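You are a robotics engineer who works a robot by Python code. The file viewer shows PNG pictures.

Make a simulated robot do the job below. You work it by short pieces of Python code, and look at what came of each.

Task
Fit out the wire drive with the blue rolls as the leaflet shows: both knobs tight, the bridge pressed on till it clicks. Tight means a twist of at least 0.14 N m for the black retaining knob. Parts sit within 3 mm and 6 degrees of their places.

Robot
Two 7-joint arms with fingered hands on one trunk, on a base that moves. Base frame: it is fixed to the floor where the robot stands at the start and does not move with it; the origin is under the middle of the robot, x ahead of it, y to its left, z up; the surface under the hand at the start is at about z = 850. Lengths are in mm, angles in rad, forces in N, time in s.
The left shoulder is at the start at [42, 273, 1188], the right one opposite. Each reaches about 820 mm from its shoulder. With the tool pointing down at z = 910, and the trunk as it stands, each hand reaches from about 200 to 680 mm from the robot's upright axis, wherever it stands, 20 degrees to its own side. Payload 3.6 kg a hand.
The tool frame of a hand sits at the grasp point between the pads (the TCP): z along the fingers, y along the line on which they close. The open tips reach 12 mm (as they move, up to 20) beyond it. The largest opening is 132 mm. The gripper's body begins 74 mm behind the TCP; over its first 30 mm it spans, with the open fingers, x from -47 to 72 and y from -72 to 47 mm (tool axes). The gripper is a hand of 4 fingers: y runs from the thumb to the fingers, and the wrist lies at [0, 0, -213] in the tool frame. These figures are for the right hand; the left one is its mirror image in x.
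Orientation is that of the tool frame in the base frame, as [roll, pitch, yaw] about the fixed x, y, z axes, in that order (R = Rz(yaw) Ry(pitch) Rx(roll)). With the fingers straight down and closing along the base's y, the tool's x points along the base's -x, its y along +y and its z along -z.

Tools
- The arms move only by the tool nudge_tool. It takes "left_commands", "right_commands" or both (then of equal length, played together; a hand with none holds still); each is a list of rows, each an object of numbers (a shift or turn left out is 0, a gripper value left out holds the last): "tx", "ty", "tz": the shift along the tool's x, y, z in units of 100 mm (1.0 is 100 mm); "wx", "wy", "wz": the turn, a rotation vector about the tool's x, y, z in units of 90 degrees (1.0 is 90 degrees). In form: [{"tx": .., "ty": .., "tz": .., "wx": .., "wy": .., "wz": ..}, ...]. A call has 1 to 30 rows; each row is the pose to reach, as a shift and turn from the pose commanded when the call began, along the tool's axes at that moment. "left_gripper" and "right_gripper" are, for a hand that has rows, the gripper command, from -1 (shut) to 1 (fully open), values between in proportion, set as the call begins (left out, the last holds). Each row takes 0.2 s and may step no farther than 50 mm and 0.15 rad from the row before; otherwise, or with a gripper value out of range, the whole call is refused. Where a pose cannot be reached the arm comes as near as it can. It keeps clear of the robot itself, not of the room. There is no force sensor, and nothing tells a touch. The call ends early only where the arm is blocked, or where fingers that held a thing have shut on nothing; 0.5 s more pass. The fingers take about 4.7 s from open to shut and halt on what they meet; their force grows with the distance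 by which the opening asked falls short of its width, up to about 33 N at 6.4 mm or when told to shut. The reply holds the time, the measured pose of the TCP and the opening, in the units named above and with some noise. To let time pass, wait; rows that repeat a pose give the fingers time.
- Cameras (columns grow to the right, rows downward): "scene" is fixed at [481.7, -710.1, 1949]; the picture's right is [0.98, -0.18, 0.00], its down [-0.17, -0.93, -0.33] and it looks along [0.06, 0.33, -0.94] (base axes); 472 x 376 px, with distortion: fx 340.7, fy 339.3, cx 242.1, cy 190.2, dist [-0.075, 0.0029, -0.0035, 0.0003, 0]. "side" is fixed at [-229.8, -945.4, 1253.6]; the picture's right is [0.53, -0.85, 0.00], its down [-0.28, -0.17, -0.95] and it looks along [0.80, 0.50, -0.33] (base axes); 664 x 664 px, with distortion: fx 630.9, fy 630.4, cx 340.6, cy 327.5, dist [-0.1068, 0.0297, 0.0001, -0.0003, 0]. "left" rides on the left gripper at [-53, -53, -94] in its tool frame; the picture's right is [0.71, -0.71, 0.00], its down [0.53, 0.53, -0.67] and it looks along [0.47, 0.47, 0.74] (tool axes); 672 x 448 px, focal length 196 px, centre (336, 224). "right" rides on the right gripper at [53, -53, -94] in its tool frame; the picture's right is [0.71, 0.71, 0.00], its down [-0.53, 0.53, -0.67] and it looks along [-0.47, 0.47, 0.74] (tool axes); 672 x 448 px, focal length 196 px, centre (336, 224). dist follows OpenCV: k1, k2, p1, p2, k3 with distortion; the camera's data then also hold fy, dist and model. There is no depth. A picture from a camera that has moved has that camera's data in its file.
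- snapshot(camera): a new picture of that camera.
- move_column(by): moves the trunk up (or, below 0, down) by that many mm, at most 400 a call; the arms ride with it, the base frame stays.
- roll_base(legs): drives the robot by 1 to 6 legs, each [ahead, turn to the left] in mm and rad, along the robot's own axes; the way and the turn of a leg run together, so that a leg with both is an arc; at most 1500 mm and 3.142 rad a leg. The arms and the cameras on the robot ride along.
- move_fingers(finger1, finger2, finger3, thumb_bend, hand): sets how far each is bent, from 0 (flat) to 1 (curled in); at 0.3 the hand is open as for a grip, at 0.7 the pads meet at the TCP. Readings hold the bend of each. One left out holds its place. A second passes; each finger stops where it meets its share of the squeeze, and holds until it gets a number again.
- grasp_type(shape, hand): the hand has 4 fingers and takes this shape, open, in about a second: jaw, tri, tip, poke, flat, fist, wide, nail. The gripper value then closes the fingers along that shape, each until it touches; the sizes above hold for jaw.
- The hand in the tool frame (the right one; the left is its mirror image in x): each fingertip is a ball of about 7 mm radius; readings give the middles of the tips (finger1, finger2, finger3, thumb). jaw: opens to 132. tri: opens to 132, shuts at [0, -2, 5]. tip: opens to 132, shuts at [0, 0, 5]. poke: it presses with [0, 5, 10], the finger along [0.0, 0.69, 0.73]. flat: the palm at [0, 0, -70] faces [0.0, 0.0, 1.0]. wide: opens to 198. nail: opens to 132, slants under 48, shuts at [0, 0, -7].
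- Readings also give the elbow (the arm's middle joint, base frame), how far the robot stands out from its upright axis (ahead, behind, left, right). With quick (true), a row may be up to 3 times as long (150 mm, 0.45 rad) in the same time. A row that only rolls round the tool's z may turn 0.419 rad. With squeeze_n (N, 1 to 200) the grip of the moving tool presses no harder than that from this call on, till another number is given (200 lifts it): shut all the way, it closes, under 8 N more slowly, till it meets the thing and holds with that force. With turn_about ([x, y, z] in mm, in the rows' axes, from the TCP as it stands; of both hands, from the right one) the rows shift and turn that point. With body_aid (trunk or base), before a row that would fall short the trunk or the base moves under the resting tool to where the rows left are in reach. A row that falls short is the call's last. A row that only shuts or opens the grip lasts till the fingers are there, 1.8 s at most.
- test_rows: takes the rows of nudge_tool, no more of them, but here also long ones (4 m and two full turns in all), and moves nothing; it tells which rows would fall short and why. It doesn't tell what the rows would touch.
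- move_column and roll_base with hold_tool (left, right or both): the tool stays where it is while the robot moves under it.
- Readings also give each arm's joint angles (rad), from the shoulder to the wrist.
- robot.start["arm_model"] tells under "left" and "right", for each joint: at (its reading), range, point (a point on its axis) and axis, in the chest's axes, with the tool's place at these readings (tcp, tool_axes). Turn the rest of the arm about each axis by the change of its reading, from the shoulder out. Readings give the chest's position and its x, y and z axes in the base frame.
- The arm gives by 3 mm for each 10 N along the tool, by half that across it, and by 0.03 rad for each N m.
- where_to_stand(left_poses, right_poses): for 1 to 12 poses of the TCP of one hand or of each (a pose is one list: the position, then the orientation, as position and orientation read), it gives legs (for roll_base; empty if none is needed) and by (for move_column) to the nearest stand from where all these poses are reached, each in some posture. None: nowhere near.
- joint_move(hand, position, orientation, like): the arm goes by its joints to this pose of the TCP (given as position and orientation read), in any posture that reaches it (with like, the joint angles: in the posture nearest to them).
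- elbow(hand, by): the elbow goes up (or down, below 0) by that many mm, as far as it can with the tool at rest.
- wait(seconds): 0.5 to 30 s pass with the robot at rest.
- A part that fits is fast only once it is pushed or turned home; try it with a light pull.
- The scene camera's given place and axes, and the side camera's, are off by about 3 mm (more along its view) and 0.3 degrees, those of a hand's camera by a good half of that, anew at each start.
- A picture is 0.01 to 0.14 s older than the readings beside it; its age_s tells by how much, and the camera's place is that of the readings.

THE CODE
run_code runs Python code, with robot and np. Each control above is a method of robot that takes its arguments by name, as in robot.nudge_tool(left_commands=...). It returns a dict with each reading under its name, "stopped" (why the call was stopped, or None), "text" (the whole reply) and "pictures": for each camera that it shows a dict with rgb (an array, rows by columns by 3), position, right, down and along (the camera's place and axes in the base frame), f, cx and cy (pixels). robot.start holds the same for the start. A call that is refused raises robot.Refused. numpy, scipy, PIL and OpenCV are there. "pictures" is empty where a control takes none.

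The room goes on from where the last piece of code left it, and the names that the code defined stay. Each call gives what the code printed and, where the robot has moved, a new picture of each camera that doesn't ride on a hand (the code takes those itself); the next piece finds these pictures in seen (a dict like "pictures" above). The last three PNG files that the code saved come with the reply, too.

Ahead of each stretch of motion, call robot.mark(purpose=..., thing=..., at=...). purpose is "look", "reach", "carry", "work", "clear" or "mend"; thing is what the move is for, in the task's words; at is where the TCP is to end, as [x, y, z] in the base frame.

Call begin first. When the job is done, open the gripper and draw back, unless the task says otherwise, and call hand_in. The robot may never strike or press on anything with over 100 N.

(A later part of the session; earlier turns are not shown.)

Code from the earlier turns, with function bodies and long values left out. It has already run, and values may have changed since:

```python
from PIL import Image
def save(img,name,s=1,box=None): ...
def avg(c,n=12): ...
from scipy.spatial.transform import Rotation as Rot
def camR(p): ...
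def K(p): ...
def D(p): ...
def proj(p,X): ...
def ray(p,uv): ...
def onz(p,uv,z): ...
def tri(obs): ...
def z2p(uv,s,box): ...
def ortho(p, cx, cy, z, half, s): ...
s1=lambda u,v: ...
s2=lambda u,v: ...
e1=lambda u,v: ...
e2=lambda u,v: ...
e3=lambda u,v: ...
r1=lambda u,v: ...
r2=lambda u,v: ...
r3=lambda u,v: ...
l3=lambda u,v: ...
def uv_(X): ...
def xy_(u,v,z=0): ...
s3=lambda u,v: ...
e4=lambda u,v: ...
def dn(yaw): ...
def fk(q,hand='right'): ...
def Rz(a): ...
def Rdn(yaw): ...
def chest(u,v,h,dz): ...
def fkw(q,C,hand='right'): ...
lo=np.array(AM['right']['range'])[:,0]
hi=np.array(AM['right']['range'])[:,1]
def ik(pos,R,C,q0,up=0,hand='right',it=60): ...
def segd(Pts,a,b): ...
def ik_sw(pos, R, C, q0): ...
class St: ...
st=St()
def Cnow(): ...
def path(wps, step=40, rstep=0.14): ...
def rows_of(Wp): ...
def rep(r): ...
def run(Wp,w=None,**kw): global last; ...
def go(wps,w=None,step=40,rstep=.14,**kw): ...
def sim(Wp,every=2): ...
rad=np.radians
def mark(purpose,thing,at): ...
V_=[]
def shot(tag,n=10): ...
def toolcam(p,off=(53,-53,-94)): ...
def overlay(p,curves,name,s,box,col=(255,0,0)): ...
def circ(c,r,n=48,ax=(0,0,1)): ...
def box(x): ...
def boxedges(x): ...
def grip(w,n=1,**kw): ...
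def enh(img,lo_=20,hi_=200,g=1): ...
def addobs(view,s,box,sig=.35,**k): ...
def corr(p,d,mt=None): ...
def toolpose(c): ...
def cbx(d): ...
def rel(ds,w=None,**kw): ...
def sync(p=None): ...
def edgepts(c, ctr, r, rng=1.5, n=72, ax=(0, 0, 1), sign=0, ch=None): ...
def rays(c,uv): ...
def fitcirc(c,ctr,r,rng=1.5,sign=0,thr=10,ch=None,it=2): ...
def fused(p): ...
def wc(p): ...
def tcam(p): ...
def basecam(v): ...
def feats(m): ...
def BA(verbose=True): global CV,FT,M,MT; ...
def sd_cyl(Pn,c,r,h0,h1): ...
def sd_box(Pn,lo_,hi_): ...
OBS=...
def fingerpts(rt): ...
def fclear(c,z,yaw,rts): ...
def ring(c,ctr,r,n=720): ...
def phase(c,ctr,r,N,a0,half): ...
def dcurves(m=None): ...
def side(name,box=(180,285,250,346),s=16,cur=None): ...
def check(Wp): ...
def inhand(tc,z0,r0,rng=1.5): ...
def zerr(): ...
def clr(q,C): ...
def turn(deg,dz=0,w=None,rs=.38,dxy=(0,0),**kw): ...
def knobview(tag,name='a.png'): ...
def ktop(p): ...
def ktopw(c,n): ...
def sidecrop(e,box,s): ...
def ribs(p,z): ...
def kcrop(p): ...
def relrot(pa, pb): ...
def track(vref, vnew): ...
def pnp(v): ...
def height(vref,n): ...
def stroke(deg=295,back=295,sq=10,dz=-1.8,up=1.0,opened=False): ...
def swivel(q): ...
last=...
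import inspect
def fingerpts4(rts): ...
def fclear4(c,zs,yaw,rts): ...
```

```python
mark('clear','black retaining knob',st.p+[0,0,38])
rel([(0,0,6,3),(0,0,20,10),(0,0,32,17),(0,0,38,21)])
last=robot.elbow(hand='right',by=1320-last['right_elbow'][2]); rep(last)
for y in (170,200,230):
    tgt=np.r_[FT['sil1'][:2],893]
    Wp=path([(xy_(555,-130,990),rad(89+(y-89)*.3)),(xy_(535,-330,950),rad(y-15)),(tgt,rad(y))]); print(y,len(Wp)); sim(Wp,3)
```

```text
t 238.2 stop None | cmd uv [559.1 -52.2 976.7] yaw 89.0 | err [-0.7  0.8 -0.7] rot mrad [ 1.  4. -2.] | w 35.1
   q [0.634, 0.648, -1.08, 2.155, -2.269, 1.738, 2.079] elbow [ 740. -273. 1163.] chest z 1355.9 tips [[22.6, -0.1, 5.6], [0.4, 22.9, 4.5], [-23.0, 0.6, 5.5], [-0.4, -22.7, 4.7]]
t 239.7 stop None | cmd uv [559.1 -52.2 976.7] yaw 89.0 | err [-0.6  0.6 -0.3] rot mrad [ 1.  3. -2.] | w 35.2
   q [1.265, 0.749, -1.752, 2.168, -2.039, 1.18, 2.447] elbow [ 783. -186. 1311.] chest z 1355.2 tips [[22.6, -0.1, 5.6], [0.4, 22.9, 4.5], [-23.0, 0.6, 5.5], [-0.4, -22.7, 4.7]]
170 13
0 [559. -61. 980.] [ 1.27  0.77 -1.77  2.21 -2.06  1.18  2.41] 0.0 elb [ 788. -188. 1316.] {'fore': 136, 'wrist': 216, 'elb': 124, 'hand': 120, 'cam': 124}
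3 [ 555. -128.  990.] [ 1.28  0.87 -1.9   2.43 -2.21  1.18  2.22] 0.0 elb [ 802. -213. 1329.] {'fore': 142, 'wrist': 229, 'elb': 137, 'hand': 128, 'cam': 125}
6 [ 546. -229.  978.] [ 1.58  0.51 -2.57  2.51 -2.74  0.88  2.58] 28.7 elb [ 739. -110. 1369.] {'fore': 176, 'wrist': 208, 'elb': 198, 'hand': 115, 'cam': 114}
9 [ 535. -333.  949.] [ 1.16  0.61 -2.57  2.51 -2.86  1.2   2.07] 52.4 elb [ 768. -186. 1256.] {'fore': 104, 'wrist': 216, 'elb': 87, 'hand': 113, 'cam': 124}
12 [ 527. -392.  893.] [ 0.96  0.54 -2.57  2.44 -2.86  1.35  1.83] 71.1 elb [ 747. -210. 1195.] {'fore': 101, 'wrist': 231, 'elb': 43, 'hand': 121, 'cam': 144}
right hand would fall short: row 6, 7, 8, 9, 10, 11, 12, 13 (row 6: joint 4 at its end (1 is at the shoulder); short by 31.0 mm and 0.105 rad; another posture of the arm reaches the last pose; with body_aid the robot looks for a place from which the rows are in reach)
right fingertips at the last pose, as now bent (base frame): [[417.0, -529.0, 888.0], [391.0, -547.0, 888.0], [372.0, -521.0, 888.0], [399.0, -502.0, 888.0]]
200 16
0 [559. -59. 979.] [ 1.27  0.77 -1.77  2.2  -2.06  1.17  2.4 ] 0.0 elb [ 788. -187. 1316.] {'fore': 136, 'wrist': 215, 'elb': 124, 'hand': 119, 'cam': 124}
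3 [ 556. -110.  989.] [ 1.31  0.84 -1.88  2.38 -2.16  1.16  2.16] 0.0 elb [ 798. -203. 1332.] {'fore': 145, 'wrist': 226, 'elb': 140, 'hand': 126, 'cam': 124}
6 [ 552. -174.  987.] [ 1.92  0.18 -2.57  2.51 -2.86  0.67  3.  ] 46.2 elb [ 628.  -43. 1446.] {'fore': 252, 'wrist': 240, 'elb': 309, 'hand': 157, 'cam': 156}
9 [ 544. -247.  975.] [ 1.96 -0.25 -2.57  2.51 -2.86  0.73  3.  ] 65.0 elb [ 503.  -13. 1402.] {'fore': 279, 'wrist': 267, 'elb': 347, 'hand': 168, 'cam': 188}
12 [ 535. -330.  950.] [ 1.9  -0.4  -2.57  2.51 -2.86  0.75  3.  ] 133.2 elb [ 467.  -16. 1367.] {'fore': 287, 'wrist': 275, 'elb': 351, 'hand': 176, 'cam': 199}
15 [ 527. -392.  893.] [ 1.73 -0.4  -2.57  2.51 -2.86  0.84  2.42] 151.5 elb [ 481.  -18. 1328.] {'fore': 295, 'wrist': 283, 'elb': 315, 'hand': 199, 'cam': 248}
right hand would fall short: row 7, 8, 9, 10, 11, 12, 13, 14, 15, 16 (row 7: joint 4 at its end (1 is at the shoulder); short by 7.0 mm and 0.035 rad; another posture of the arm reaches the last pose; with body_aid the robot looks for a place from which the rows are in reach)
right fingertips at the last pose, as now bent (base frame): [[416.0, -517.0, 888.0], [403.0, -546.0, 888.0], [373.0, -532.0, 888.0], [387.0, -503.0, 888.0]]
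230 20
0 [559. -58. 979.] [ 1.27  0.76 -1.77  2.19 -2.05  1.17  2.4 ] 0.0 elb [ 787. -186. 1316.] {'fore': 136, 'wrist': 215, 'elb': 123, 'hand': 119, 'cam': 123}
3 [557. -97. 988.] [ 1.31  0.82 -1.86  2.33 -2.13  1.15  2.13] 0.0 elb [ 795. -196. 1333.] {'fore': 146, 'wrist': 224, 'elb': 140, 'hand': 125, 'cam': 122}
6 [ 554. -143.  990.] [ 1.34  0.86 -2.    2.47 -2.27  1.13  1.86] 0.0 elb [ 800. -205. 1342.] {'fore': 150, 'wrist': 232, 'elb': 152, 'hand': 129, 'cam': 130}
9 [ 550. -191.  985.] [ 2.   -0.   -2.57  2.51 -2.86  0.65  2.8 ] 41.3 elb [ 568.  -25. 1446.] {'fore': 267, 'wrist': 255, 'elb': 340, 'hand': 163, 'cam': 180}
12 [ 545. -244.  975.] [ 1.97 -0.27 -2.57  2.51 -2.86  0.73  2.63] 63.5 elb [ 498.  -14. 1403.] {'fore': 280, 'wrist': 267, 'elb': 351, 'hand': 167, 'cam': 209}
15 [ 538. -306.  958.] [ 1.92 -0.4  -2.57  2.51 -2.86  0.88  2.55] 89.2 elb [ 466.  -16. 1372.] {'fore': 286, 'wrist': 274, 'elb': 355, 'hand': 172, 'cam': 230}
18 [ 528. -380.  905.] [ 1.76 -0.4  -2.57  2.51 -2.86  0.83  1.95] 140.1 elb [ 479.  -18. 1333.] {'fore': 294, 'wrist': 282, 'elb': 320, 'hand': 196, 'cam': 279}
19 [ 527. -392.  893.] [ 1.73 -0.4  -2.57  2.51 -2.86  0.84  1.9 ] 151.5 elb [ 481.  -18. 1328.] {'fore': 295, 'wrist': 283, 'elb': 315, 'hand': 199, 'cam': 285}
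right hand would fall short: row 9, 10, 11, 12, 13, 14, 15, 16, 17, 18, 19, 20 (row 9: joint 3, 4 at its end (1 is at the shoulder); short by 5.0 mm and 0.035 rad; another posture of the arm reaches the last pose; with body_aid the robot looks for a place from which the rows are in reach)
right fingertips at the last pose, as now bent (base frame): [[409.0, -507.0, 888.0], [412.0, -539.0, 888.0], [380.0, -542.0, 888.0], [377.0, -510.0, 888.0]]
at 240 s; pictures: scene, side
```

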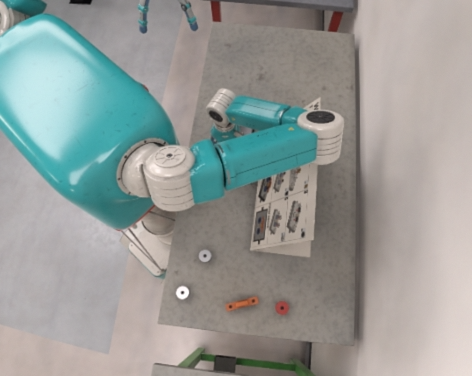

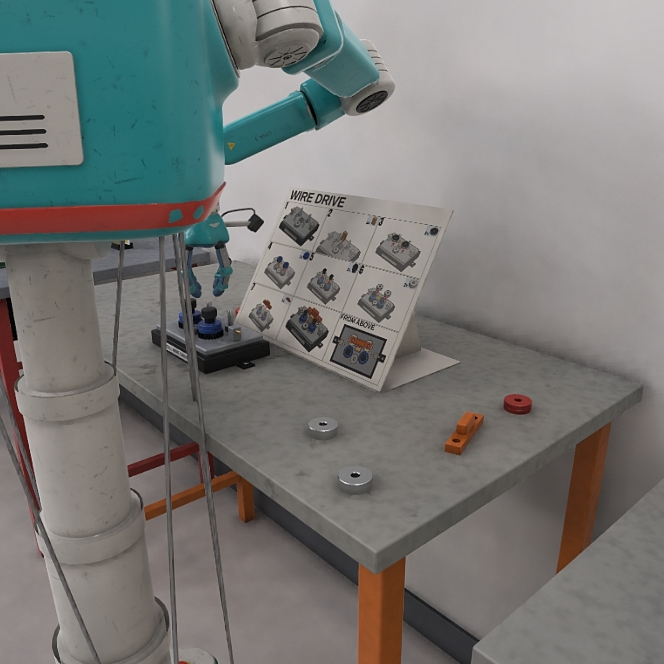

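```python
for i in (10,14,18,21,32,34,61): print(i,uv_(V_[i]['cmd'][0]).round(),round(np.degrees(V_[i]['cmd'][1])),V_[i]['rd']['right_joint angles'],uv_(V_[i]['rd']['right_elbow']).round())
y=165
for u in (560,590):
    tgt=np.r_[FT['sil1'][:2],890]
    Wp=path([(xy_(559+(u-559)*.6,-140,957),rad(105)),(xy_(u,-230,905),rad(125)),(xy_(u-10,-320,892),rad(148)),(tgt,rad(y))]); print(u,len(Wp)); sim(Wp,1)
```

```text
10 [ 928. -278.  990.] 208 [0.984, 1.649, -1.716, 1.658, -1.412, 0.792, -1.283] [ 800. -451. 1398.]
14 [559. -52. 955.] 188 [1.112, 0.738, -1.651, 2.119, -2.11, 1.265, 0.644] [ 783. -205. 1274.]
18 [ 961. -407.  885.] 208 [0.745, 1.492, -1.92, 1.222, -0.812, 0.506, -1.986] [ 804. -442. 1341.]
21 [559.  20. 950.] 144 [1.264, 0.595, -1.721, 1.857, -1.936, 1.127, 1.314] [ 761. -147. 1302.]
32 [ 882. -406.  890.] 208 [0.918, 1.606, -2.173, 1.609, -1.239, 0.284, -1.506] [ 798. -455. 1376.]
34 [559. -52. 950.] 187 [1.098, 0.726, -1.655, 2.103, -2.128, 1.257, 0.66] [ 779. -203. 1268.]
61 [ 850. -573.  903.] 150 [0.606, 1.724, -2.225, 1.494, 0.274, 0.265, -2.164] [ 779. -503. 1389.]
560 12
0 [559. -69. 975.] [ 1.25  0.78 -1.78  2.22 -2.09  1.17  2.43] 0.0 elb [ 790. -192. 1312.] {'fore': 132, 'wrist': 213, 'elb': 120, 'hand': 117, 'cam': 121}
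1 [559. -99. 969.] [ 1.23  0.82 -1.84  2.3  -2.18  1.17  2.4 ] 0.0 elb [ 796. -207. 1310.] {'fore': 125, 'wrist': 212, 'elb': 118, 'hand': 114, 'cam': 116}
2 [ 560. -135.  959.] [ 1.19  0.86 -1.92  2.37 -2.3   1.16  2.34] 0.0 elb [ 801. -224. 1303.] {'fore': 116, 'wrist': 208, 'elb': 114, 'hand': 108, 'cam': 108}
3 [ 560. -169.  942.] [ 1.14  0.89 -2.01  2.41 -2.44  1.15  2.27] 0.0 elb [ 804. -241. 1292.] {'fore': 103, 'wrist': 201, 'elb': 105, 'hand': 100, 'cam': 98}
4 [ 561. -199.  920.] [ 1.08  0.9  -2.1   2.4  -2.59  1.13  2.2 ] 0.0 elb [ 805. -256. 1278.] {'fore': 88, 'wrist': 192, 'elb': 94, 'hand': 88, 'cam': 86}
5 [ 560. -231.  905.] [ 1.03  0.92 -2.19  2.4  -2.73  1.12  2.13] 0.0 elb [ 804. -271. 1267.] {'fore': 78, 'wrist': 186, 'elb': 87, 'hand': 81, 'cam': 79}
6 [ 558. -261.  899.] [ 1.    0.93 -2.28  2.42 -2.86  1.12  2.05] 0.0 elb [ 805. -283. 1262.] {'fore': 74, 'wrist': 187, 'elb': 85, 'hand': 80, 'cam': 79}
7 [ 555. -290.  894.] [ 0.26  1.18 -1.55  2.45 -2.86  1.27  1.33] 0.0 elb [ 763. -458. 1218.] {'fore': 87, 'wrist': 172, 'elb': 83, 'hand': 81, 'cam': 83}
8 [ 550. -320.  892.] [-0.36  1.23 -0.95  2.46 -2.86  1.29  0.86] 49.6 elb [ 694. -566. 1237.] {'fore': 156, 'wrist': 159, 'elb': 194, 'hand': 68, 'cam': 72}
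9 [ 542. -351.  891.] [-1.02  0.82 -0.27  2.45 -2.86  1.35  0.09] 96.3 elb [ 516. -648. 1249.] {'fore': 184, 'wrist': 172, 'elb': 366, 'hand': 96, 'cam': 87}
10 [ 532. -377.  890.] [-1.15  0.41 -0.11  2.42 -2.86  1.32 -0.51] 54.7 elb [ 389. -621. 1231.] {'fore': 200, 'wrist': 190, 'elb': 439, 'hand': 116, 'cam': 114}
11 [ 527. -392.  890.] [-1.15  0.36 -0.13  2.4  -2.86  1.24 -0.64] 19.7 elb [ 376. -613. 1226.] {'fore': 204, 'wrist': 193, 'elb': 442, 'hand': 114, 'cam': 125}
right hand would fall short: row 9, 10, 11, 12 (row 9: joint 5 at its end (1 is at the shoulder); short by 17.0 mm and 0.07 rad; another posture of the arm reaches the last pose; with body_aid the robot looks for a place from which the rows are in reach)
right fingertips at the last pose, as now bent (base frame): [[417.0, -530.0, 885.0], [389.0, -547.0, 885.0], [372.0, -519.0, 885.0], [401.0, -502.0, 885.0]]
590 12
0 [563. -69. 975.] [ 1.25  0.79 -1.78  2.22 -2.09  1.17  2.42] 0.0 elb [ 791. -195. 1314.] {'fore': 131, 'wrist': 210, 'elb': 121, 'hand': 113, 'cam': 118}
1 [570. -99. 969.] [ 1.23  0.85 -1.84  2.29 -2.17  1.15  2.36] 0.0 elb [ 800. -214. 1314.] {'fore': 125, 'wrist': 202, 'elb': 122, 'hand': 105, 'cam': 107}
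2 [ 577. -135.  958.] [ 1.2   0.92 -1.92  2.36 -2.29  1.13  2.28] 0.0 elb [ 808. -238. 1312.] {'fore': 116, 'wrist': 192, 'elb': 122, 'hand': 93, 'cam': 93}
3 [ 583. -170.  941.] [ 1.15  0.97 -2.01  2.39 -2.43  1.1   2.19] 0.0 elb [ 812. -260. 1306.] {'fore': 103, 'wrist': 179, 'elb': 118, 'hand': 80, 'cam': 77}
4 [ 587. -201.  919.] [ 1.09  1.   -2.1   2.38 -2.57  1.06  2.1 ] 0.0 elb [ 814. -279. 1295.] {'fore': 88, 'wrist': 165, 'elb': 111, 'hand': 65, 'cam': 62}
5 [ 590. -234.  904.] [ 1.04  1.03 -2.19  2.38 -2.71  1.03  2.01] 0.0 elb [ 815. -297. 1289.] {'fore': 79, 'wrist': 156, 'elb': 108, 'hand': 55, 'cam': 52}
6 [ 590. -265.  898.] [ 1.01  1.06 -2.27  2.39 -2.84  1.02  1.92] 0.0 elb [ 816. -312. 1286.] {'fore': 75, 'wrist': 155, 'elb': 109, 'hand': 52, 'cam': 51}
7 [ 586. -295.  894.] [ 0.62  1.24 -1.92  2.42 -2.86  1.09  1.49] 0.0 elb [ 799. -412. 1264.] {'fore': 70, 'wrist': 148, 'elb': 103, 'hand': 53, 'cam': 56}
8 [ 578. -325.  892.] [-0.05  1.29 -1.25  2.43 -2.86  1.17  0.97] 0.0 elb [ 739. -521. 1244.] {'fore': 124, 'wrist': 148, 'elb': 149, 'hand': 59, 'cam': 66}
9 [ 559. -356.  891.] [-0.84  0.93 -0.45  2.42 -2.86  1.26  0.19] 25.8 elb [ 569. -630. 1230.] {'fore': 173, 'wrist': 162, 'elb': 310, 'hand': 76, 'cam': 84}
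10 [ 539. -380.  890.] [-1.05  0.79 -0.31  2.42 -2.86  1.21 -0.11] 43.3 elb [ 501. -650. 1253.] {'fore': 193, 'wrist': 181, 'elb': 377, 'hand': 106, 'cam': 106}
11 [ 527. -392.  890.] [-1.15  0.07  0.01  2.4  -2.86  1.33 -0.96] 22.0 elb [ 314. -557. 1204.] {'fore': 200, 'wrist': 196, 'elb': 461, 'hand': 108, 'cam': 121}
right hand would fall short: row 10, 11, 12 (row 10: joint 5 at its end (1 is at the shoulder); short by 13.0 mm and 0.052 rad; another posture of the arm reaches the last pose; with body_aid the robot looks for a place from which the rows are in reach)
right fingertips at the last pose, as now bent (base frame): [[417.0, -530.0, 885.0], [389.0, -547.0, 885.0], [372.0, -519.0, 885.0], [401.0, -502.0, 885.0]]
at 240 s; pictures: scene, side
```

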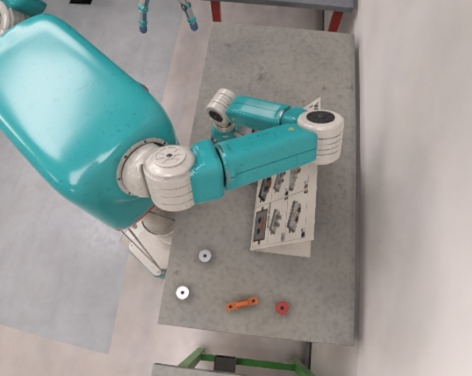

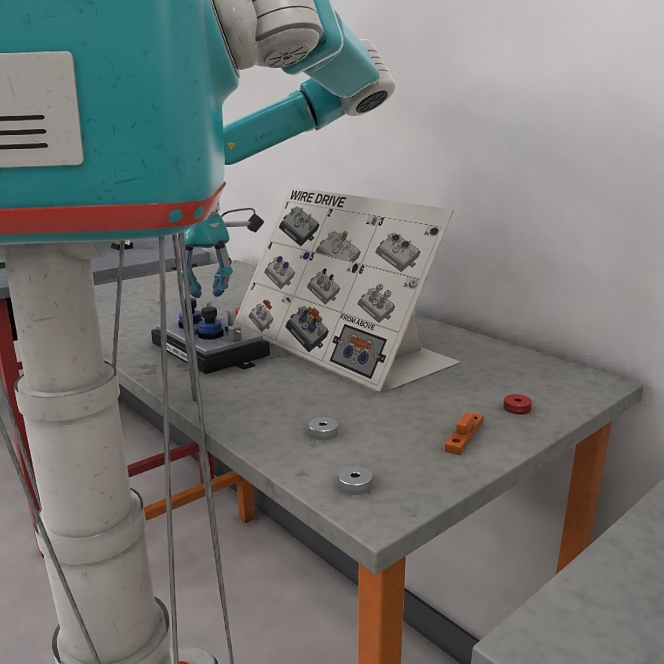

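```python
print(robot.start['stands out'] if 'stands out' in robot.start else list(robot.start))
S=robot.start['pictures']
Image.fromarray(S['scene']['rgb']).resize((1180,940),Image.BICUBIC).save('a.png')
l=avg('left',4); Image.fromarray(l['rgb']).resize((1344,896),Image.BICUBIC).save('b.png')
Image.fromarray(V_[73]['rgb']).resize((1344,896),Image.BICUBIC).save('c.png')
def pose(p,y): return list(map(float,p))+list(map(float,Rot.from_matrix(Rdn(rad(y))).as_euler('xyz')))
print(robot.where_to_stand(right_poses=[pose(FT['sil1'],165),pose(FT['sil2'],165),pose(FT['pinL'],163),pose(FT['brA'],93),pose(xy_(550,-250,960),160)]))
```

```text
[482.0, 250.0, 349.0, 613.0]
{'stopped': None, 'text': 'legs: [[-75.0, 0.0]]\nby: 0.0', 'legs': [[-75.0, 0.0]], 'by': 0.0, 'pictures': {}}
at 240 s; pictures: scene, side, a.png, b.png, c.png
```

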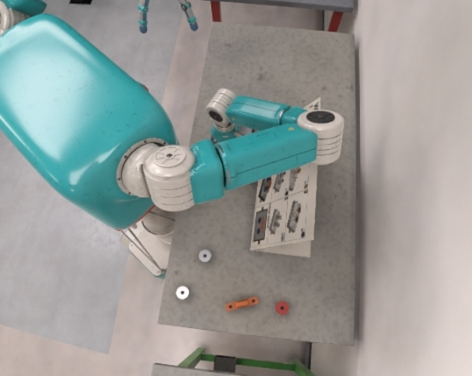

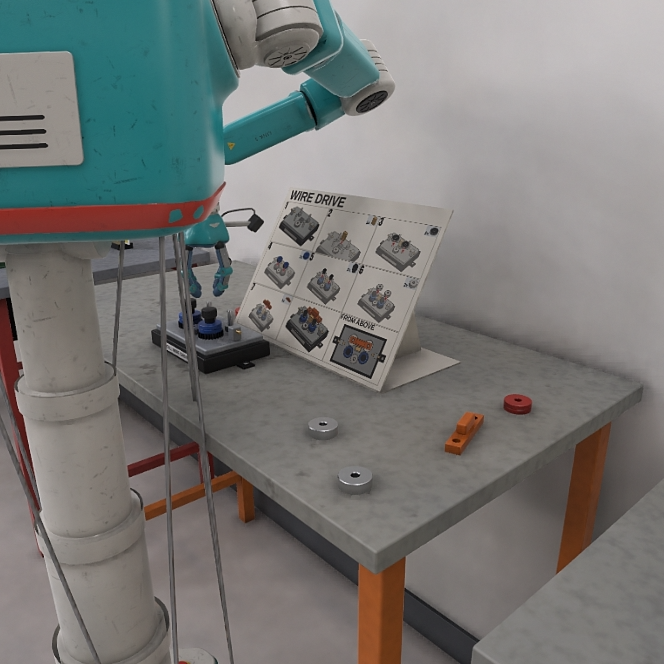

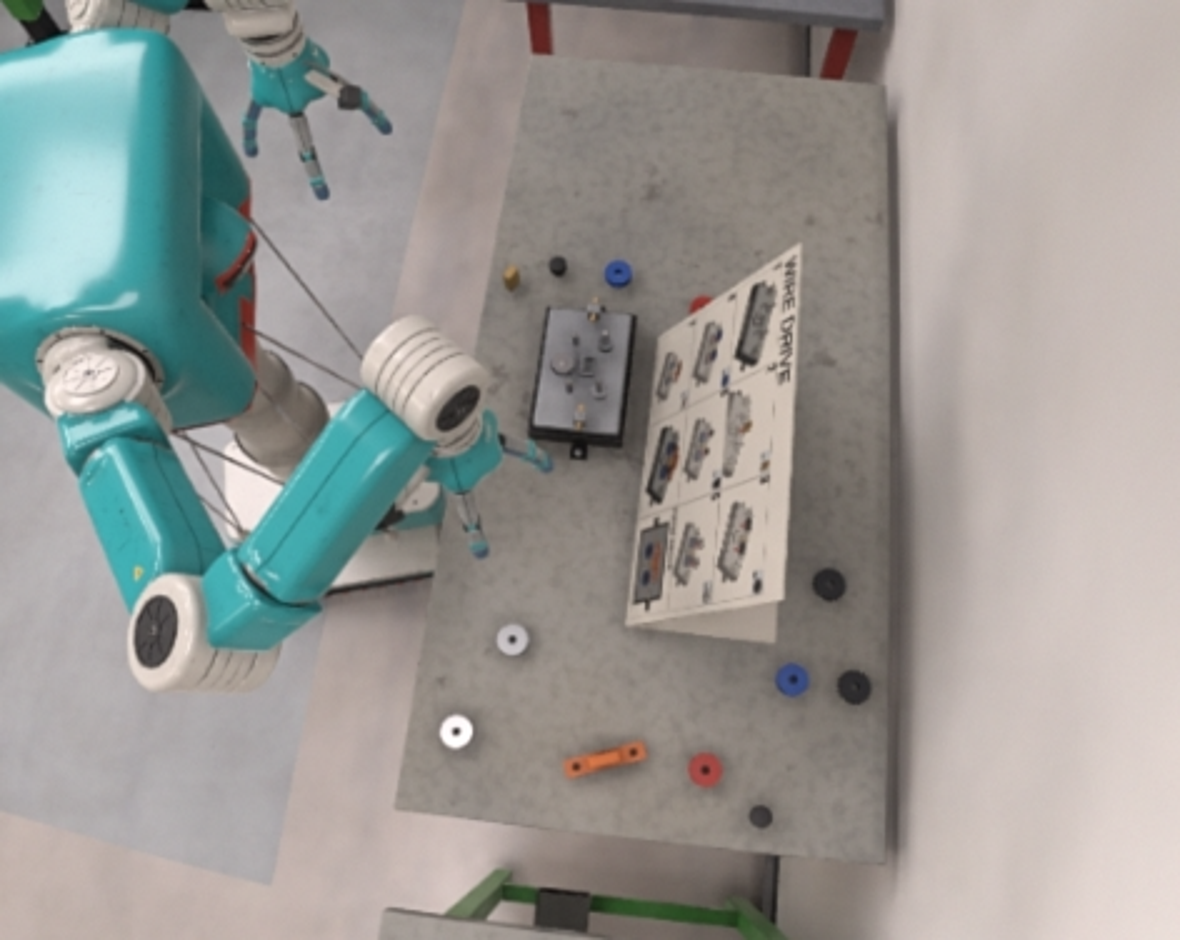

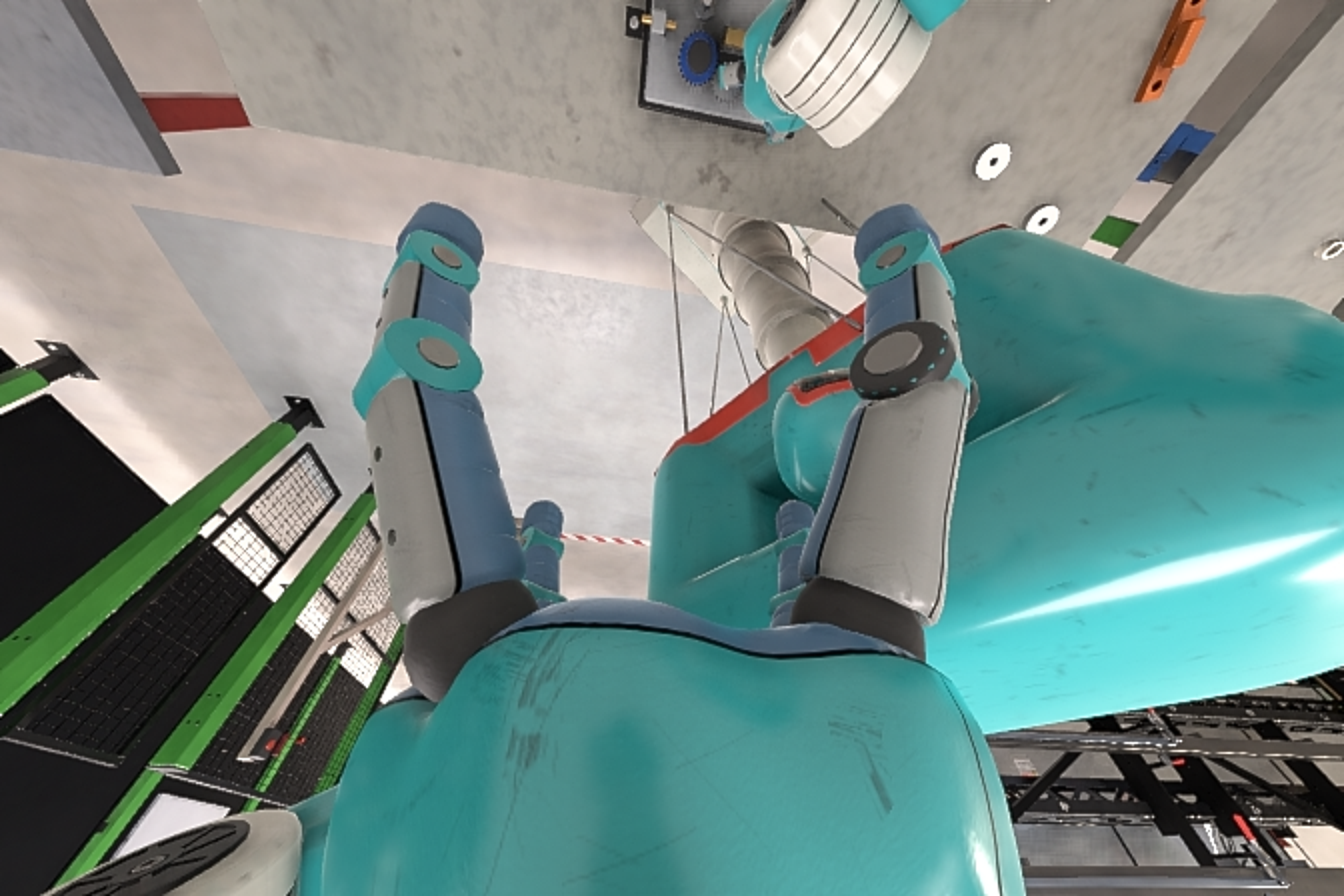

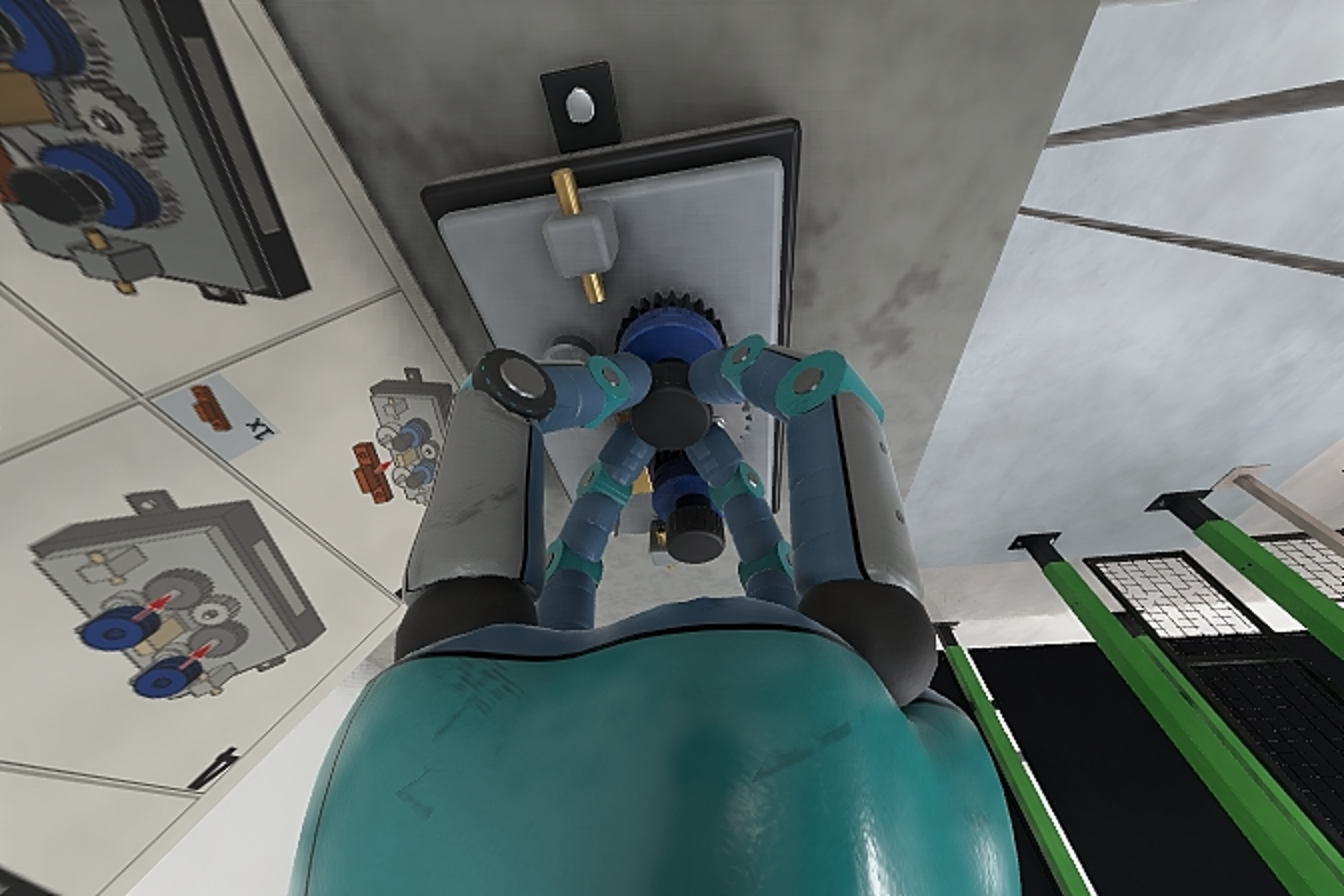

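```python
def Rz(a): return Rot.from_euler('z',a).as_matrix()
def after(legs):
    x,y,h=last['robot x, y, heading']; b0=np.array([x,y,0.]); b=b0.copy(); h0=h; dleg=1e9
    for a,t in legs:
        for k in range(20):
            b+=a/20*np.array([np.cos(h+t/40),np.sin(h+t/40),0]); h+=t/20
            q=Rz(-h)@(xy_(425,-550,0)-b); dleg=min(dleg,np.linalg.norm(np.maximum(np.abs(q[:2])-[250,260],0)))
    R=Rz(h-h0); C=Cnow()
    return (R@(C[0]-b0)+b,R@C[1]),R@(st.p-b0)+b,st.yaw+h-h0,b,dleg
def tour(legs,verbose=False,y1=150,y2=130,dzc=0):
    C,p,y,b,dleg=after(legs); q=np.array(last['right_joint angles']); C=(C[0]+[0,0,dzc],C[1]); p=p+[0,0,dzc]
    s1,s2=FT['sil1'],FT['sil2']; br=(FT['brA']+FT['brB'])/2; pm=(FT['pinL']+FT['pinR'])/2
    def at(p,z): return np.r_[p[:2],z]
    W=[(p,np.degrees(y)),(at(s1,892),y1),(at(s1,865),y1),(at(s1,895),y1),(xy_(590,-150,975),160),(at(FT['pinL'],970),163),(at(FT['pinL'],914),163),(at(FT['pinL'],965),163),(xy_(580,-160,965),155),(xy_(530,-400,920),140),(at(s2,892),y2),(at(s2,865),y2),(xy_(530,-400,920),140),(xy_(590,-150,970),160),(at(FT['pinR'],914),163),(xy_(580,-160,965),150),(xy_(580,-400,930),110),(at(br,875),93),(xy_(570,-400,930),110),(xy_(580,-160,980),150),(at(pm,940),163)]
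    Q=[];E=0;mc=1e9
    for (pa_,ya),(pb_,yb) in zip(W[:-1],W[1:]):
        n=int(np.linalg.norm(pb_-pa_)/50)+1
        for k in range(1,n+1):
            q,e=ik(pa_+(pb_-pa_)*k/n,Rdn(rad(ya+(yb-ya)*k/n)),C,q,it=15); Q.append(q); E=max(E,e); mc=min(mc,min(clr(q,C).values()))
        if verbose: print(uv_(pb_).round(),q.round(2),round(e,1),uv_(fkw(q,C)[0][3]).round(),clr(q,C))
    Q=np.array(Q); return 'sh',uv_(fkw(q,C)[0][1]).round(),'tcp',uv_(p).round(),'leg',round(dleg),'err',round(E,1),'clr',mc,np.minimum(Q-lo,hi-Q).min(0).round(2),'jump',np.abs(np.diff(Q,axis=0)).max().round(2)
for legs in ([[-75,0]],[[-120,0]],[[-80,-.3]],[[-120,-.3]],[[-60,-.5]],[[-100,-.5]],[[0,-.5],[-100,0]],[[0,-.7],[-150,.5]],[[0,-.6],[-150,.3]],[[0,-.9],[-180,.7]]):
    print(legs,*tour(legs))
```

```text
[[-75, 0]] sh [ 466. -398. 1359.] tcp [ 515. -113.  977.] leg 78 err 21.1 clr 51 [0.   0.73 0.35 0.   0.   0.   0.65] jump 1.02
[[-120, 0]] sh [ 440. -432. 1360.] tcp [ 488. -149.  977.] leg 78 err 0.0 clr 51 [0.01 0.69 0.27 0.02 0.   0.   0.67] jump 0.84
[[-80, -0.3]] sh [ 406. -455. 1364.] tcp [ 532. -202.  977.] leg 81 err 0.0 clr 51 [0.75 0.47 0.06 0.07 0.   0.23 0.78] jump 0.71
[[-120, -0.3]] sh [ 379. -481. 1369.] tcp [ 504. -230.  977.] leg 81 err 0.0 clr 51 [1.26 0.31 0.1  0.12 0.   0.64 0.86] jump 0.62
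[[-60, -0.5]] sh [ 374. -469. 1370.] tcp [ 547. -249.  977.] leg 83 err 0.0 clr 51 [1.25 0.21 0.08 0.14 0.   0.74 0.9 ] jump 0.48
[[-100, -0.5]] sh [ 344. -492. 1374.] tcp [ 516. -274.  977.] leg 83 err 27.3 clr 51 [1.23 0.   0.   0.   0.   0.8  1.05] jump 0.63
[[0, -0.5], [-100, 0]] sh [ 330. -472. 1374.] tcp [ 502. -253.  977.] leg 83 err 14.0 clr 51 [1.24 0.03 0.   0.   0.   0.85 0.94] jump 0.46
[[0, -0.7], [-150, 0.5]] sh [ 351. -445. 1368.] tcp [ 451. -183.  977.] leg 85 err 0.0 clr 51 [1.21 0.59 0.04 0.17 0.   0.72 0.8 ] jump 0.61
[[0, -0.6], [-150, 0.3]] sh [ 331. -465. 1371.] tcp [ 457. -216.  977.] leg 84 err 268.5 clr -57 [1.31 0.16 0.   0.   0.33 0.57 0.84] jump 0.48
[[0, -0.9], [-180, 0.7]] sh [ 319. -441. 1371.] tcp [ 419. -180.  977.] leg 87 err 0.0 clr 51 [1.23 0.57 0.   0.25 0.   0.9  0.78] jump 0.45
at 240 s; pictures: none, as the robot has not moved
```

```python
for legs in ([[-60,-.45]],[[0,-.7],[-150,.5]]):
    print(legs,*tour(legs,True))
```

```text
[ 527. -392.  892.] [ 1.24  0.9  -2.35  2.27 -2.66  0.86  1.26] 0.1 [ 691. -508. 1313.] {'fore': 186, 'wrist': 197, 'elb': 214, 'hand': 107, 'cam': 111}
[ 527. -392.  865.] [ 1.17  0.85 -2.34  2.18 -2.69  0.83  1.26] 0.0 [ 687. -504. 1291.] {'fore': 177, 'wrist': 184, 'elb': 197, 'hand': 96, 'cam': 98}
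[ 527. -392.  895.] [ 1.24  0.9  -2.35  2.28 -2.66  0.86  1.26] 0.0 [ 691. -509. 1315.] {'fore': 188, 'wrist': 199, 'elb': 216, 'hand': 109, 'cam': 113}
[ 590. -150.  975.] [ 1.7   0.43 -2.14  1.81 -1.6   0.71  0.63] 0.0 [ 666. -323. 1407.] {'fore': 190, 'wrist': 178, 'elb': 252, 'hand': 90, 'cam': 105}
[600.  19. 970.] [ 1.56  0.01 -1.92  0.96 -1.25  1.    0.1 ] 0.0 [ 594. -230. 1330.] {'fore': 179, 'wrist': 168, 'elb': 231, 'hand': 79, 'cam': 97}
[600.  19. 914.] [ 1.42 -0.1  -1.96  0.74 -1.27  0.98 -0.  ] 0.0 [ 570. -224. 1280.] {'fore': 151, 'wrist': 140, 'elb': 222, 'hand': 51, 'cam': 69}
[600.  19. 965.] [ 1.55  0.   -1.92  0.94 -1.26  1.    0.09] 0.0 [ 593. -229. 1326.] {'fore': 177, 'wrist': 165, 'elb': 229, 'hand': 76, 'cam': 94}
[ 580. -160.  965.] [ 1.73  0.4  -2.21  1.84 -1.64  0.63  0.81] 0.0 [ 660. -311. 1411.] {'fore': 194, 'wrist': 183, 'elb': 259, 'hand': 94, 'cam': 105}
[ 530. -400.  920.] [ 1.39  0.89 -2.48  2.35 -2.7   0.81  1.54] 0.0 [ 698. -492. 1350.] {'fore': 197, 'wrist': 211, 'elb': 235, 'hand': 119, 'cam': 117}
[ 474. -513.  892.] [ 0.29  1.43 -1.62  2.4  -2.86  0.97  1.  ] 0.0 [ 556. -719. 1290.] {'fore': 287, 'wrist': 276, 'elb': 399, 'hand': 201, 'cam': 196}
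[ 474. -513.  865.] [ 0.2   1.36 -1.54  2.3  -2.86  0.95  0.96] 0.0 [ 546. -719. 1267.] {'fore': 275, 'wrist': 264, 'elb': 396, 'hand': 195, 'cam': 186}
[ 530. -400.  920.] [ 0.55  1.19 -1.47  2.37 -2.48  1.23  0.78] 0.0 [ 609. -653. 1250.] {'fore': 218, 'wrist': 207, 'elb': 314, 'hand': 119, 'cam': 117}
[ 590. -150.  970.] [ 1.02  0.56 -1.35  1.81 -2.04  1.45  0.42] 0.0 [ 666. -425. 1232.] {'fore': 141, 'wrist': 176, 'elb': 145, 'hand': 88, 'cam': 103}
[600. -52. 914.] [ 1.06  0.21 -1.38  1.24 -2.04  1.32  0.18] 0.0 [ 621. -329. 1211.] {'fore': 147, 'wrist': 140, 'elb': 160, 'hand': 51, 'cam': 69}
[ 580. -160.  965.] [ 0.98  0.57 -1.35  1.85 -2.08  1.46  0.62] 0.0 [ 662. -434. 1223.] {'fore': 142, 'wrist': 182, 'elb': 147, 'hand': 94, 'cam': 101}
[ 580. -400.  930.] [ 0.52  1.24 -1.29  2.29 -2.31  1.22  1.12] 0.0 [ 606. -663. 1262.] {'fore': 180, 'wrist': 169, 'elb': 332, 'hand': 82, 'cam': 88}
[ 659. -525.  875.] [ 0.39  1.43 -1.28  1.91 -2.11  0.8   0.93] 0.0 [ 578. -705. 1300.] {'fore': 162, 'wrist': 163, 'elb': 391, 'hand': 112, 'cam': 179}
[ 570. -400.  930.] [ 0.51  1.23 -1.29  2.31 -2.34  1.23  1.14] 0.0 [ 604. -663. 1258.] {'fore': 189, 'wrist': 178, 'elb': 331, 'hand': 91, 'cam': 95}
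[ 580. -160.  980.] [ 1.    0.58 -1.33  1.88 -2.05  1.49  0.63] 0.0 [ 666. -434. 1230.] {'fore': 145, 'wrist': 189, 'elb': 147, 'hand': 101, 'cam': 109}
[600. -17. 940.] [ 1.14  0.12 -1.35  1.12 -1.98  1.35  0.14] 0.0 [ 611. -296. 1227.] {'fore': 163, 'wrist': 153, 'elb': 177, 'hand': 64, 'cam': 81}
[[-60, -0.45]] sh [ 386. -463. 1368.] tcp [ 548. -234.  977.] leg 83 err 0.1 clr 51 [1.24 0.3  0.06 0.11 0.   0.52 0.88] jump 0.6
[ 527. -392.  892.] [ 1.2   1.16 -2.36  2.21 -2.65  0.7   1.23] 0.0 [ 659. -494. 1341.] {'fore': 204, 'wrist': 197, 'elb': 245, 'hand': 107, 'cam': 111}
[ 527. -392.  865.] [ 1.13  1.11 -2.33  2.13 -2.68  0.68  1.26] 0.0 [ 657. -487. 1318.] {'fore': 192, 'wrist': 184, 'elb': 225, 'hand': 96, 'cam': 98}
[ 527. -392.  895.] [ 1.21  1.17 -2.36  2.22 -2.65  0.7   1.23] 0.0 [ 659. -495. 1344.] {'fore': 206, 'wrist': 198, 'elb': 248, 'hand': 109, 'cam': 113}
[ 590. -150.  975.] [ 1.71  0.68 -2.32  1.78 -1.46  0.57  0.48] 0.0 [ 628. -307. 1428.] {'fore': 190, 'wrist': 178, 'elb': 291, 'hand': 90, 'cam': 105}
[600.  19. 970.] [ 1.53  0.3  -2.03  0.96 -1.11  0.94 -0.01] 0.0 [ 569. -220. 1342.] {'fore': 179, 'wrist': 168, 'elb': 257, 'hand': 79, 'cam': 97}
[600.  19. 914.] [ 1.39  0.19 -2.03  0.75 -1.12  0.93 -0.1 ] 0.0 [ 548. -214. 1290.] {'fore': 151, 'wrist': 140, 'elb': 245, 'hand': 51, 'cam': 69}
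[600.  19. 965.] [ 1.52  0.29 -2.03  0.95 -1.11  0.94 -0.02] 0.0 [ 568. -220. 1338.] {'fore': 177, 'wrist': 165, 'elb': 256, 'hand': 76, 'cam': 94}
[ 580. -160.  965.] [ 1.73  0.64 -2.4   1.82 -1.5   0.49  0.66] 0.0 [ 622. -295. 1431.] {'fore': 194, 'wrist': 182, 'elb': 297, 'hand': 94, 'cam': 105}
[ 530. -400.  920.] [ 1.37  1.18 -2.53  2.29 -2.7   0.66  1.5 ] 0.0 [ 662. -484. 1377.] {'fore': 217, 'wrist': 210, 'elb': 269, 'hand': 119, 'cam': 117}
[ 474. -513.  892.] [ 0.24  1.56 -1.6   2.34 -2.86  0.79  1.19] 0.0 [ 572. -668. 1328.] {'fore': 287, 'wrist': 276, 'elb': 370, 'hand': 201, 'cam': 196}
[ 474. -513.  865.] [ 0.17  1.48 -1.54  2.24 -2.86  0.78  1.17] 0.0 [ 567. -669. 1303.] {'fore': 275, 'wrist': 265, 'elb': 361, 'hand': 195, 'cam': 186}
[ 530. -400.  920.] [ 0.56  1.42 -1.5   2.31 -2.4   0.99  0.85] 0.0 [ 610. -615. 1310.] {'fore': 218, 'wrist': 206, 'elb': 315, 'hand': 119, 'cam': 117}
[ 590. -150.  970.] [ 1.04  0.87 -1.4   1.78 -1.91  1.26  0.39] 0.0 [ 650. -416. 1280.] {'fore': 168, 'wrist': 176, 'elb': 177, 'hand': 88, 'cam': 103}
[600. -52. 914.] [ 1.08  0.51 -1.42  1.23 -1.87  1.2   0.14] 0.0 [ 607. -319. 1240.] {'fore': 152, 'wrist': 140, 'elb': 183, 'hand': 51, 'cam': 69}
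[ 580. -160.  965.] [ 1.02  0.88 -1.4   1.83 -1.94  1.27  0.59] 0.0 [ 649. -424. 1275.] {'fore': 168, 'wrist': 182, 'elb': 178, 'hand': 94, 'cam': 101}
[ 580. -400.  930.] [ 0.57  1.48 -1.4   2.21 -2.21  0.94  1.17] 0.0 [ 609. -621. 1328.] {'fore': 180, 'wrist': 169, 'elb': 333, 'hand': 82, 'cam': 88}
[ 659. -525.  875.] [ 0.43  1.57 -1.48  1.79 -1.91  0.53  0.92] 0.0 [ 591. -648. 1341.] {'fore': 162, 'wrist': 163, 'elb': 361, 'hand': 112, 'cam': 179}
[ 570. -400.  930.] [ 0.56  1.48 -1.41  2.24 -2.24  0.95  1.21] 0.0 [ 609. -621. 1326.] {'fore': 189, 'wrist': 178, 'elb': 332, 'hand': 91, 'cam': 95}
[ 580. -160.  980.] [ 1.04  0.9  -1.39  1.86 -1.92  1.29  0.6 ] 0.0 [ 652. -426. 1283.] {'fore': 173, 'wrist': 190, 'elb': 180, 'hand': 101, 'cam': 109}
[600. -17. 940.] [ 1.15  0.43 -1.4   1.11 -1.82  1.24  0.1 ] 0.0 [ 596. -288. 1253.] {'fore': 164, 'wrist': 153, 'elb': 197, 'hand': 64, 'cam': 81}
[[0, -0.7], [-150, 0.5]] sh [ 351. -445. 1368.] tcp [ 451. -183.  977.] leg 85 err 0.0 clr 51 [1.21 0.59 0.04 0.17 0.   0.72 0.8 ] jump 0.61
at 240 s; pictures: none, as the robot has not moved
```

```python
mark('reach','silver pressure roll',np.r_[FT['sil1'][:2],866])
last=robot.roll_base(legs=[[-65,-.48]]); print(last['text'])
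```

```text
time_s: 241.8
left_position: [427.2, -230.4, 1417.2]
left_orientation: [-3.141, 0.0, -2.965]
left_width: 131.8
left_shape: jaw
left_bend: [0.3, 0.3, 0.3, 0.3]
left_fingertips: [[-73.3, 0.4, 4.6], [0.3, 73.2, 4.6], [72.5, 0.1, 4.2], [-0.3, -72.6, 5.2]]
left_joint angles: [2.058, 0.51, -1.026, 1.635, -1.014, 1.808, 0.147]
left_elbow: [396.1, 44.8, 1547.7]
right_position: [451.5, -366.5, 977.0]
right_orientation: [3.138, 0.0, -2.06]
right_width: 35.2
right_shape: jaw
right_bend: [0.6, 0.6, 0.6, 0.59]
right_fingertips: [[22.6, -0.1, 5.6], [0.4, 22.9, 4.5], [-23.0, 0.6, 5.5], [-0.4, -22.7, 4.7]]
right_joint angles: [1.262, 0.752, -1.751, 2.168, -2.039, 1.18, 2.44]
right_elbow: [525.5, -621.6, 1315.3]
trunk travel left (down, up): [-633.0, 43.0]
robot x, y, heading: [141.5, -268.0, 0.175]
stands out: [384.0, 259.0, 347.0, 484.0]
chest position: [140.2, -269.2, 1356.7]
chest axes: [[0.9847, 0.1744, -0.0004], [-0.1744, 0.9847, 0.0], [0.0004, 0.0, 1.0]]
at 242 s; pictures: scene, side
```

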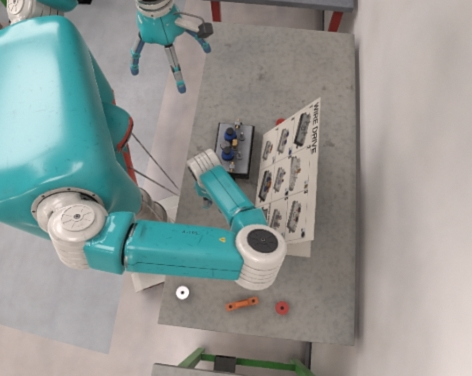

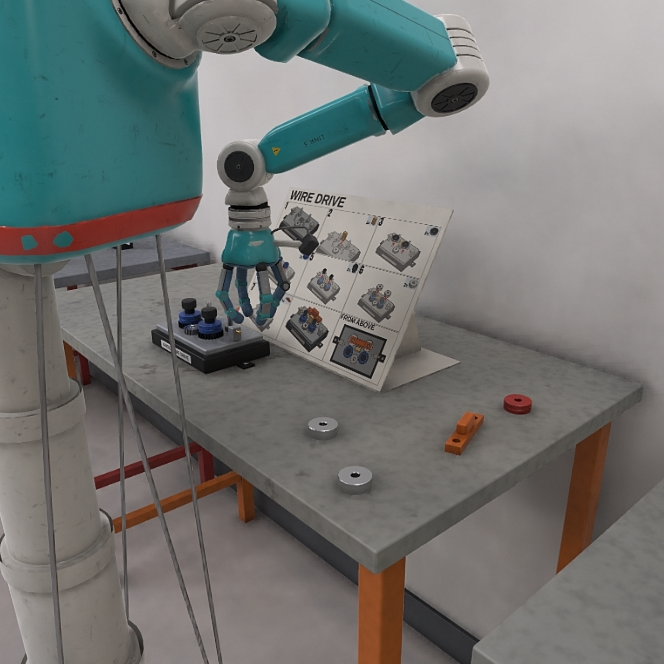

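```python
R=Rot.from_euler('xyz',last['right_orientation']).as_matrix()
st.p=np.array(last['right_position'],float); st.yaw=last['right_orientation'][2]+np.pi; st.R=Rdn(st.yaw)
p=shot('back',8); tp,tR=toolpose(wc(p)); print(tp,Rot.from_matrix(tR@st.R.T).as_rotvec()*1000,np.degrees(st.yaw)); sync()
Image.fromarray(p['rgb']).resize((1344,896),Image.BICUBIC).save('a.png')
tgt=np.r_[FT['sil1'][:2],890]
Wp=path([(xy_(532,-345,935),rad(125)),(tgt,rad(150))],rstep=.148); print(len(Wp)); sim(Wp,2)
```

```text
view 79 cam in read tool [ 53.9 -52.3 -94.8] in cmd tool [ 53.9 -52.6 -94.6]
[ 450.937 -366.524  977.162] [ 1.591  2.645 -0.336] 61.970694203050414
sync [-0.3 -0.   0.1]
12
0 [ 536. -231.  977.] [ 1.26  0.77 -1.77  2.18 -2.05  1.16  2.38] 0.0 elb [ 677. -451. 1316.] {'fore': 185, 'wrist': 226, 'elb': 197, 'hand': 137, 'cam': 163}
2 [ 536. -261.  972.] [ 1.28  0.83 -1.85  2.24 -2.11  1.11  2.14] 0.0 elb [ 678. -470. 1326.] {'fore': 190, 'wrist': 224, 'elb': 214, 'hand': 135, 'cam': 147}
4 [ 535. -293.  961.] [ 1.29  0.89 -1.96  2.28 -2.2   1.05  1.88] 0.0 elb [ 677. -488. 1333.] {'fore': 195, 'wrist': 220, 'elb': 232, 'hand': 131, 'cam': 133}
6 [ 533. -325.  946.] [ 1.29  0.94 -2.08  2.31 -2.31  0.97  1.63] 0.0 elb [ 676. -503. 1337.] {'fore': 199, 'wrist': 214, 'elb': 245, 'hand': 125, 'cam': 122}
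8 [ 531. -357.  927.] [ 1.28  0.96 -2.2   2.3  -2.45  0.9   1.39] 0.0 elb [ 674. -514. 1336.] {'fore': 202, 'wrist': 207, 'elb': 247, 'hand': 117, 'cam': 116}
10 [ 528. -385.  898.] [ 1.24  0.95 -2.31  2.25 -2.6   0.83  1.2 ] 0.0 elb [ 671. -518. 1324.] {'fore': 200, 'wrist': 197, 'elb': 237, 'hand': 108, 'cam': 111}
11 [ 527. -392.  890.] [ 1.23  0.95 -2.34  2.23 -2.64  0.81  1.16] 0.0 elb [ 670. -519. 1320.] {'fore': 199, 'wrist': 195, 'elb': 234, 'hand': 106, 'cam': 110}
every row is in reach
right fingertips at the last pose, as now bent (base frame): [[415.0, -537.0, 884.0], [384.0, -545.0, 884.0], [375.0, -514.0, 884.0], [407.0, -505.0, 884.0]]
at 242 s; pictures: scene, side, a.png
```

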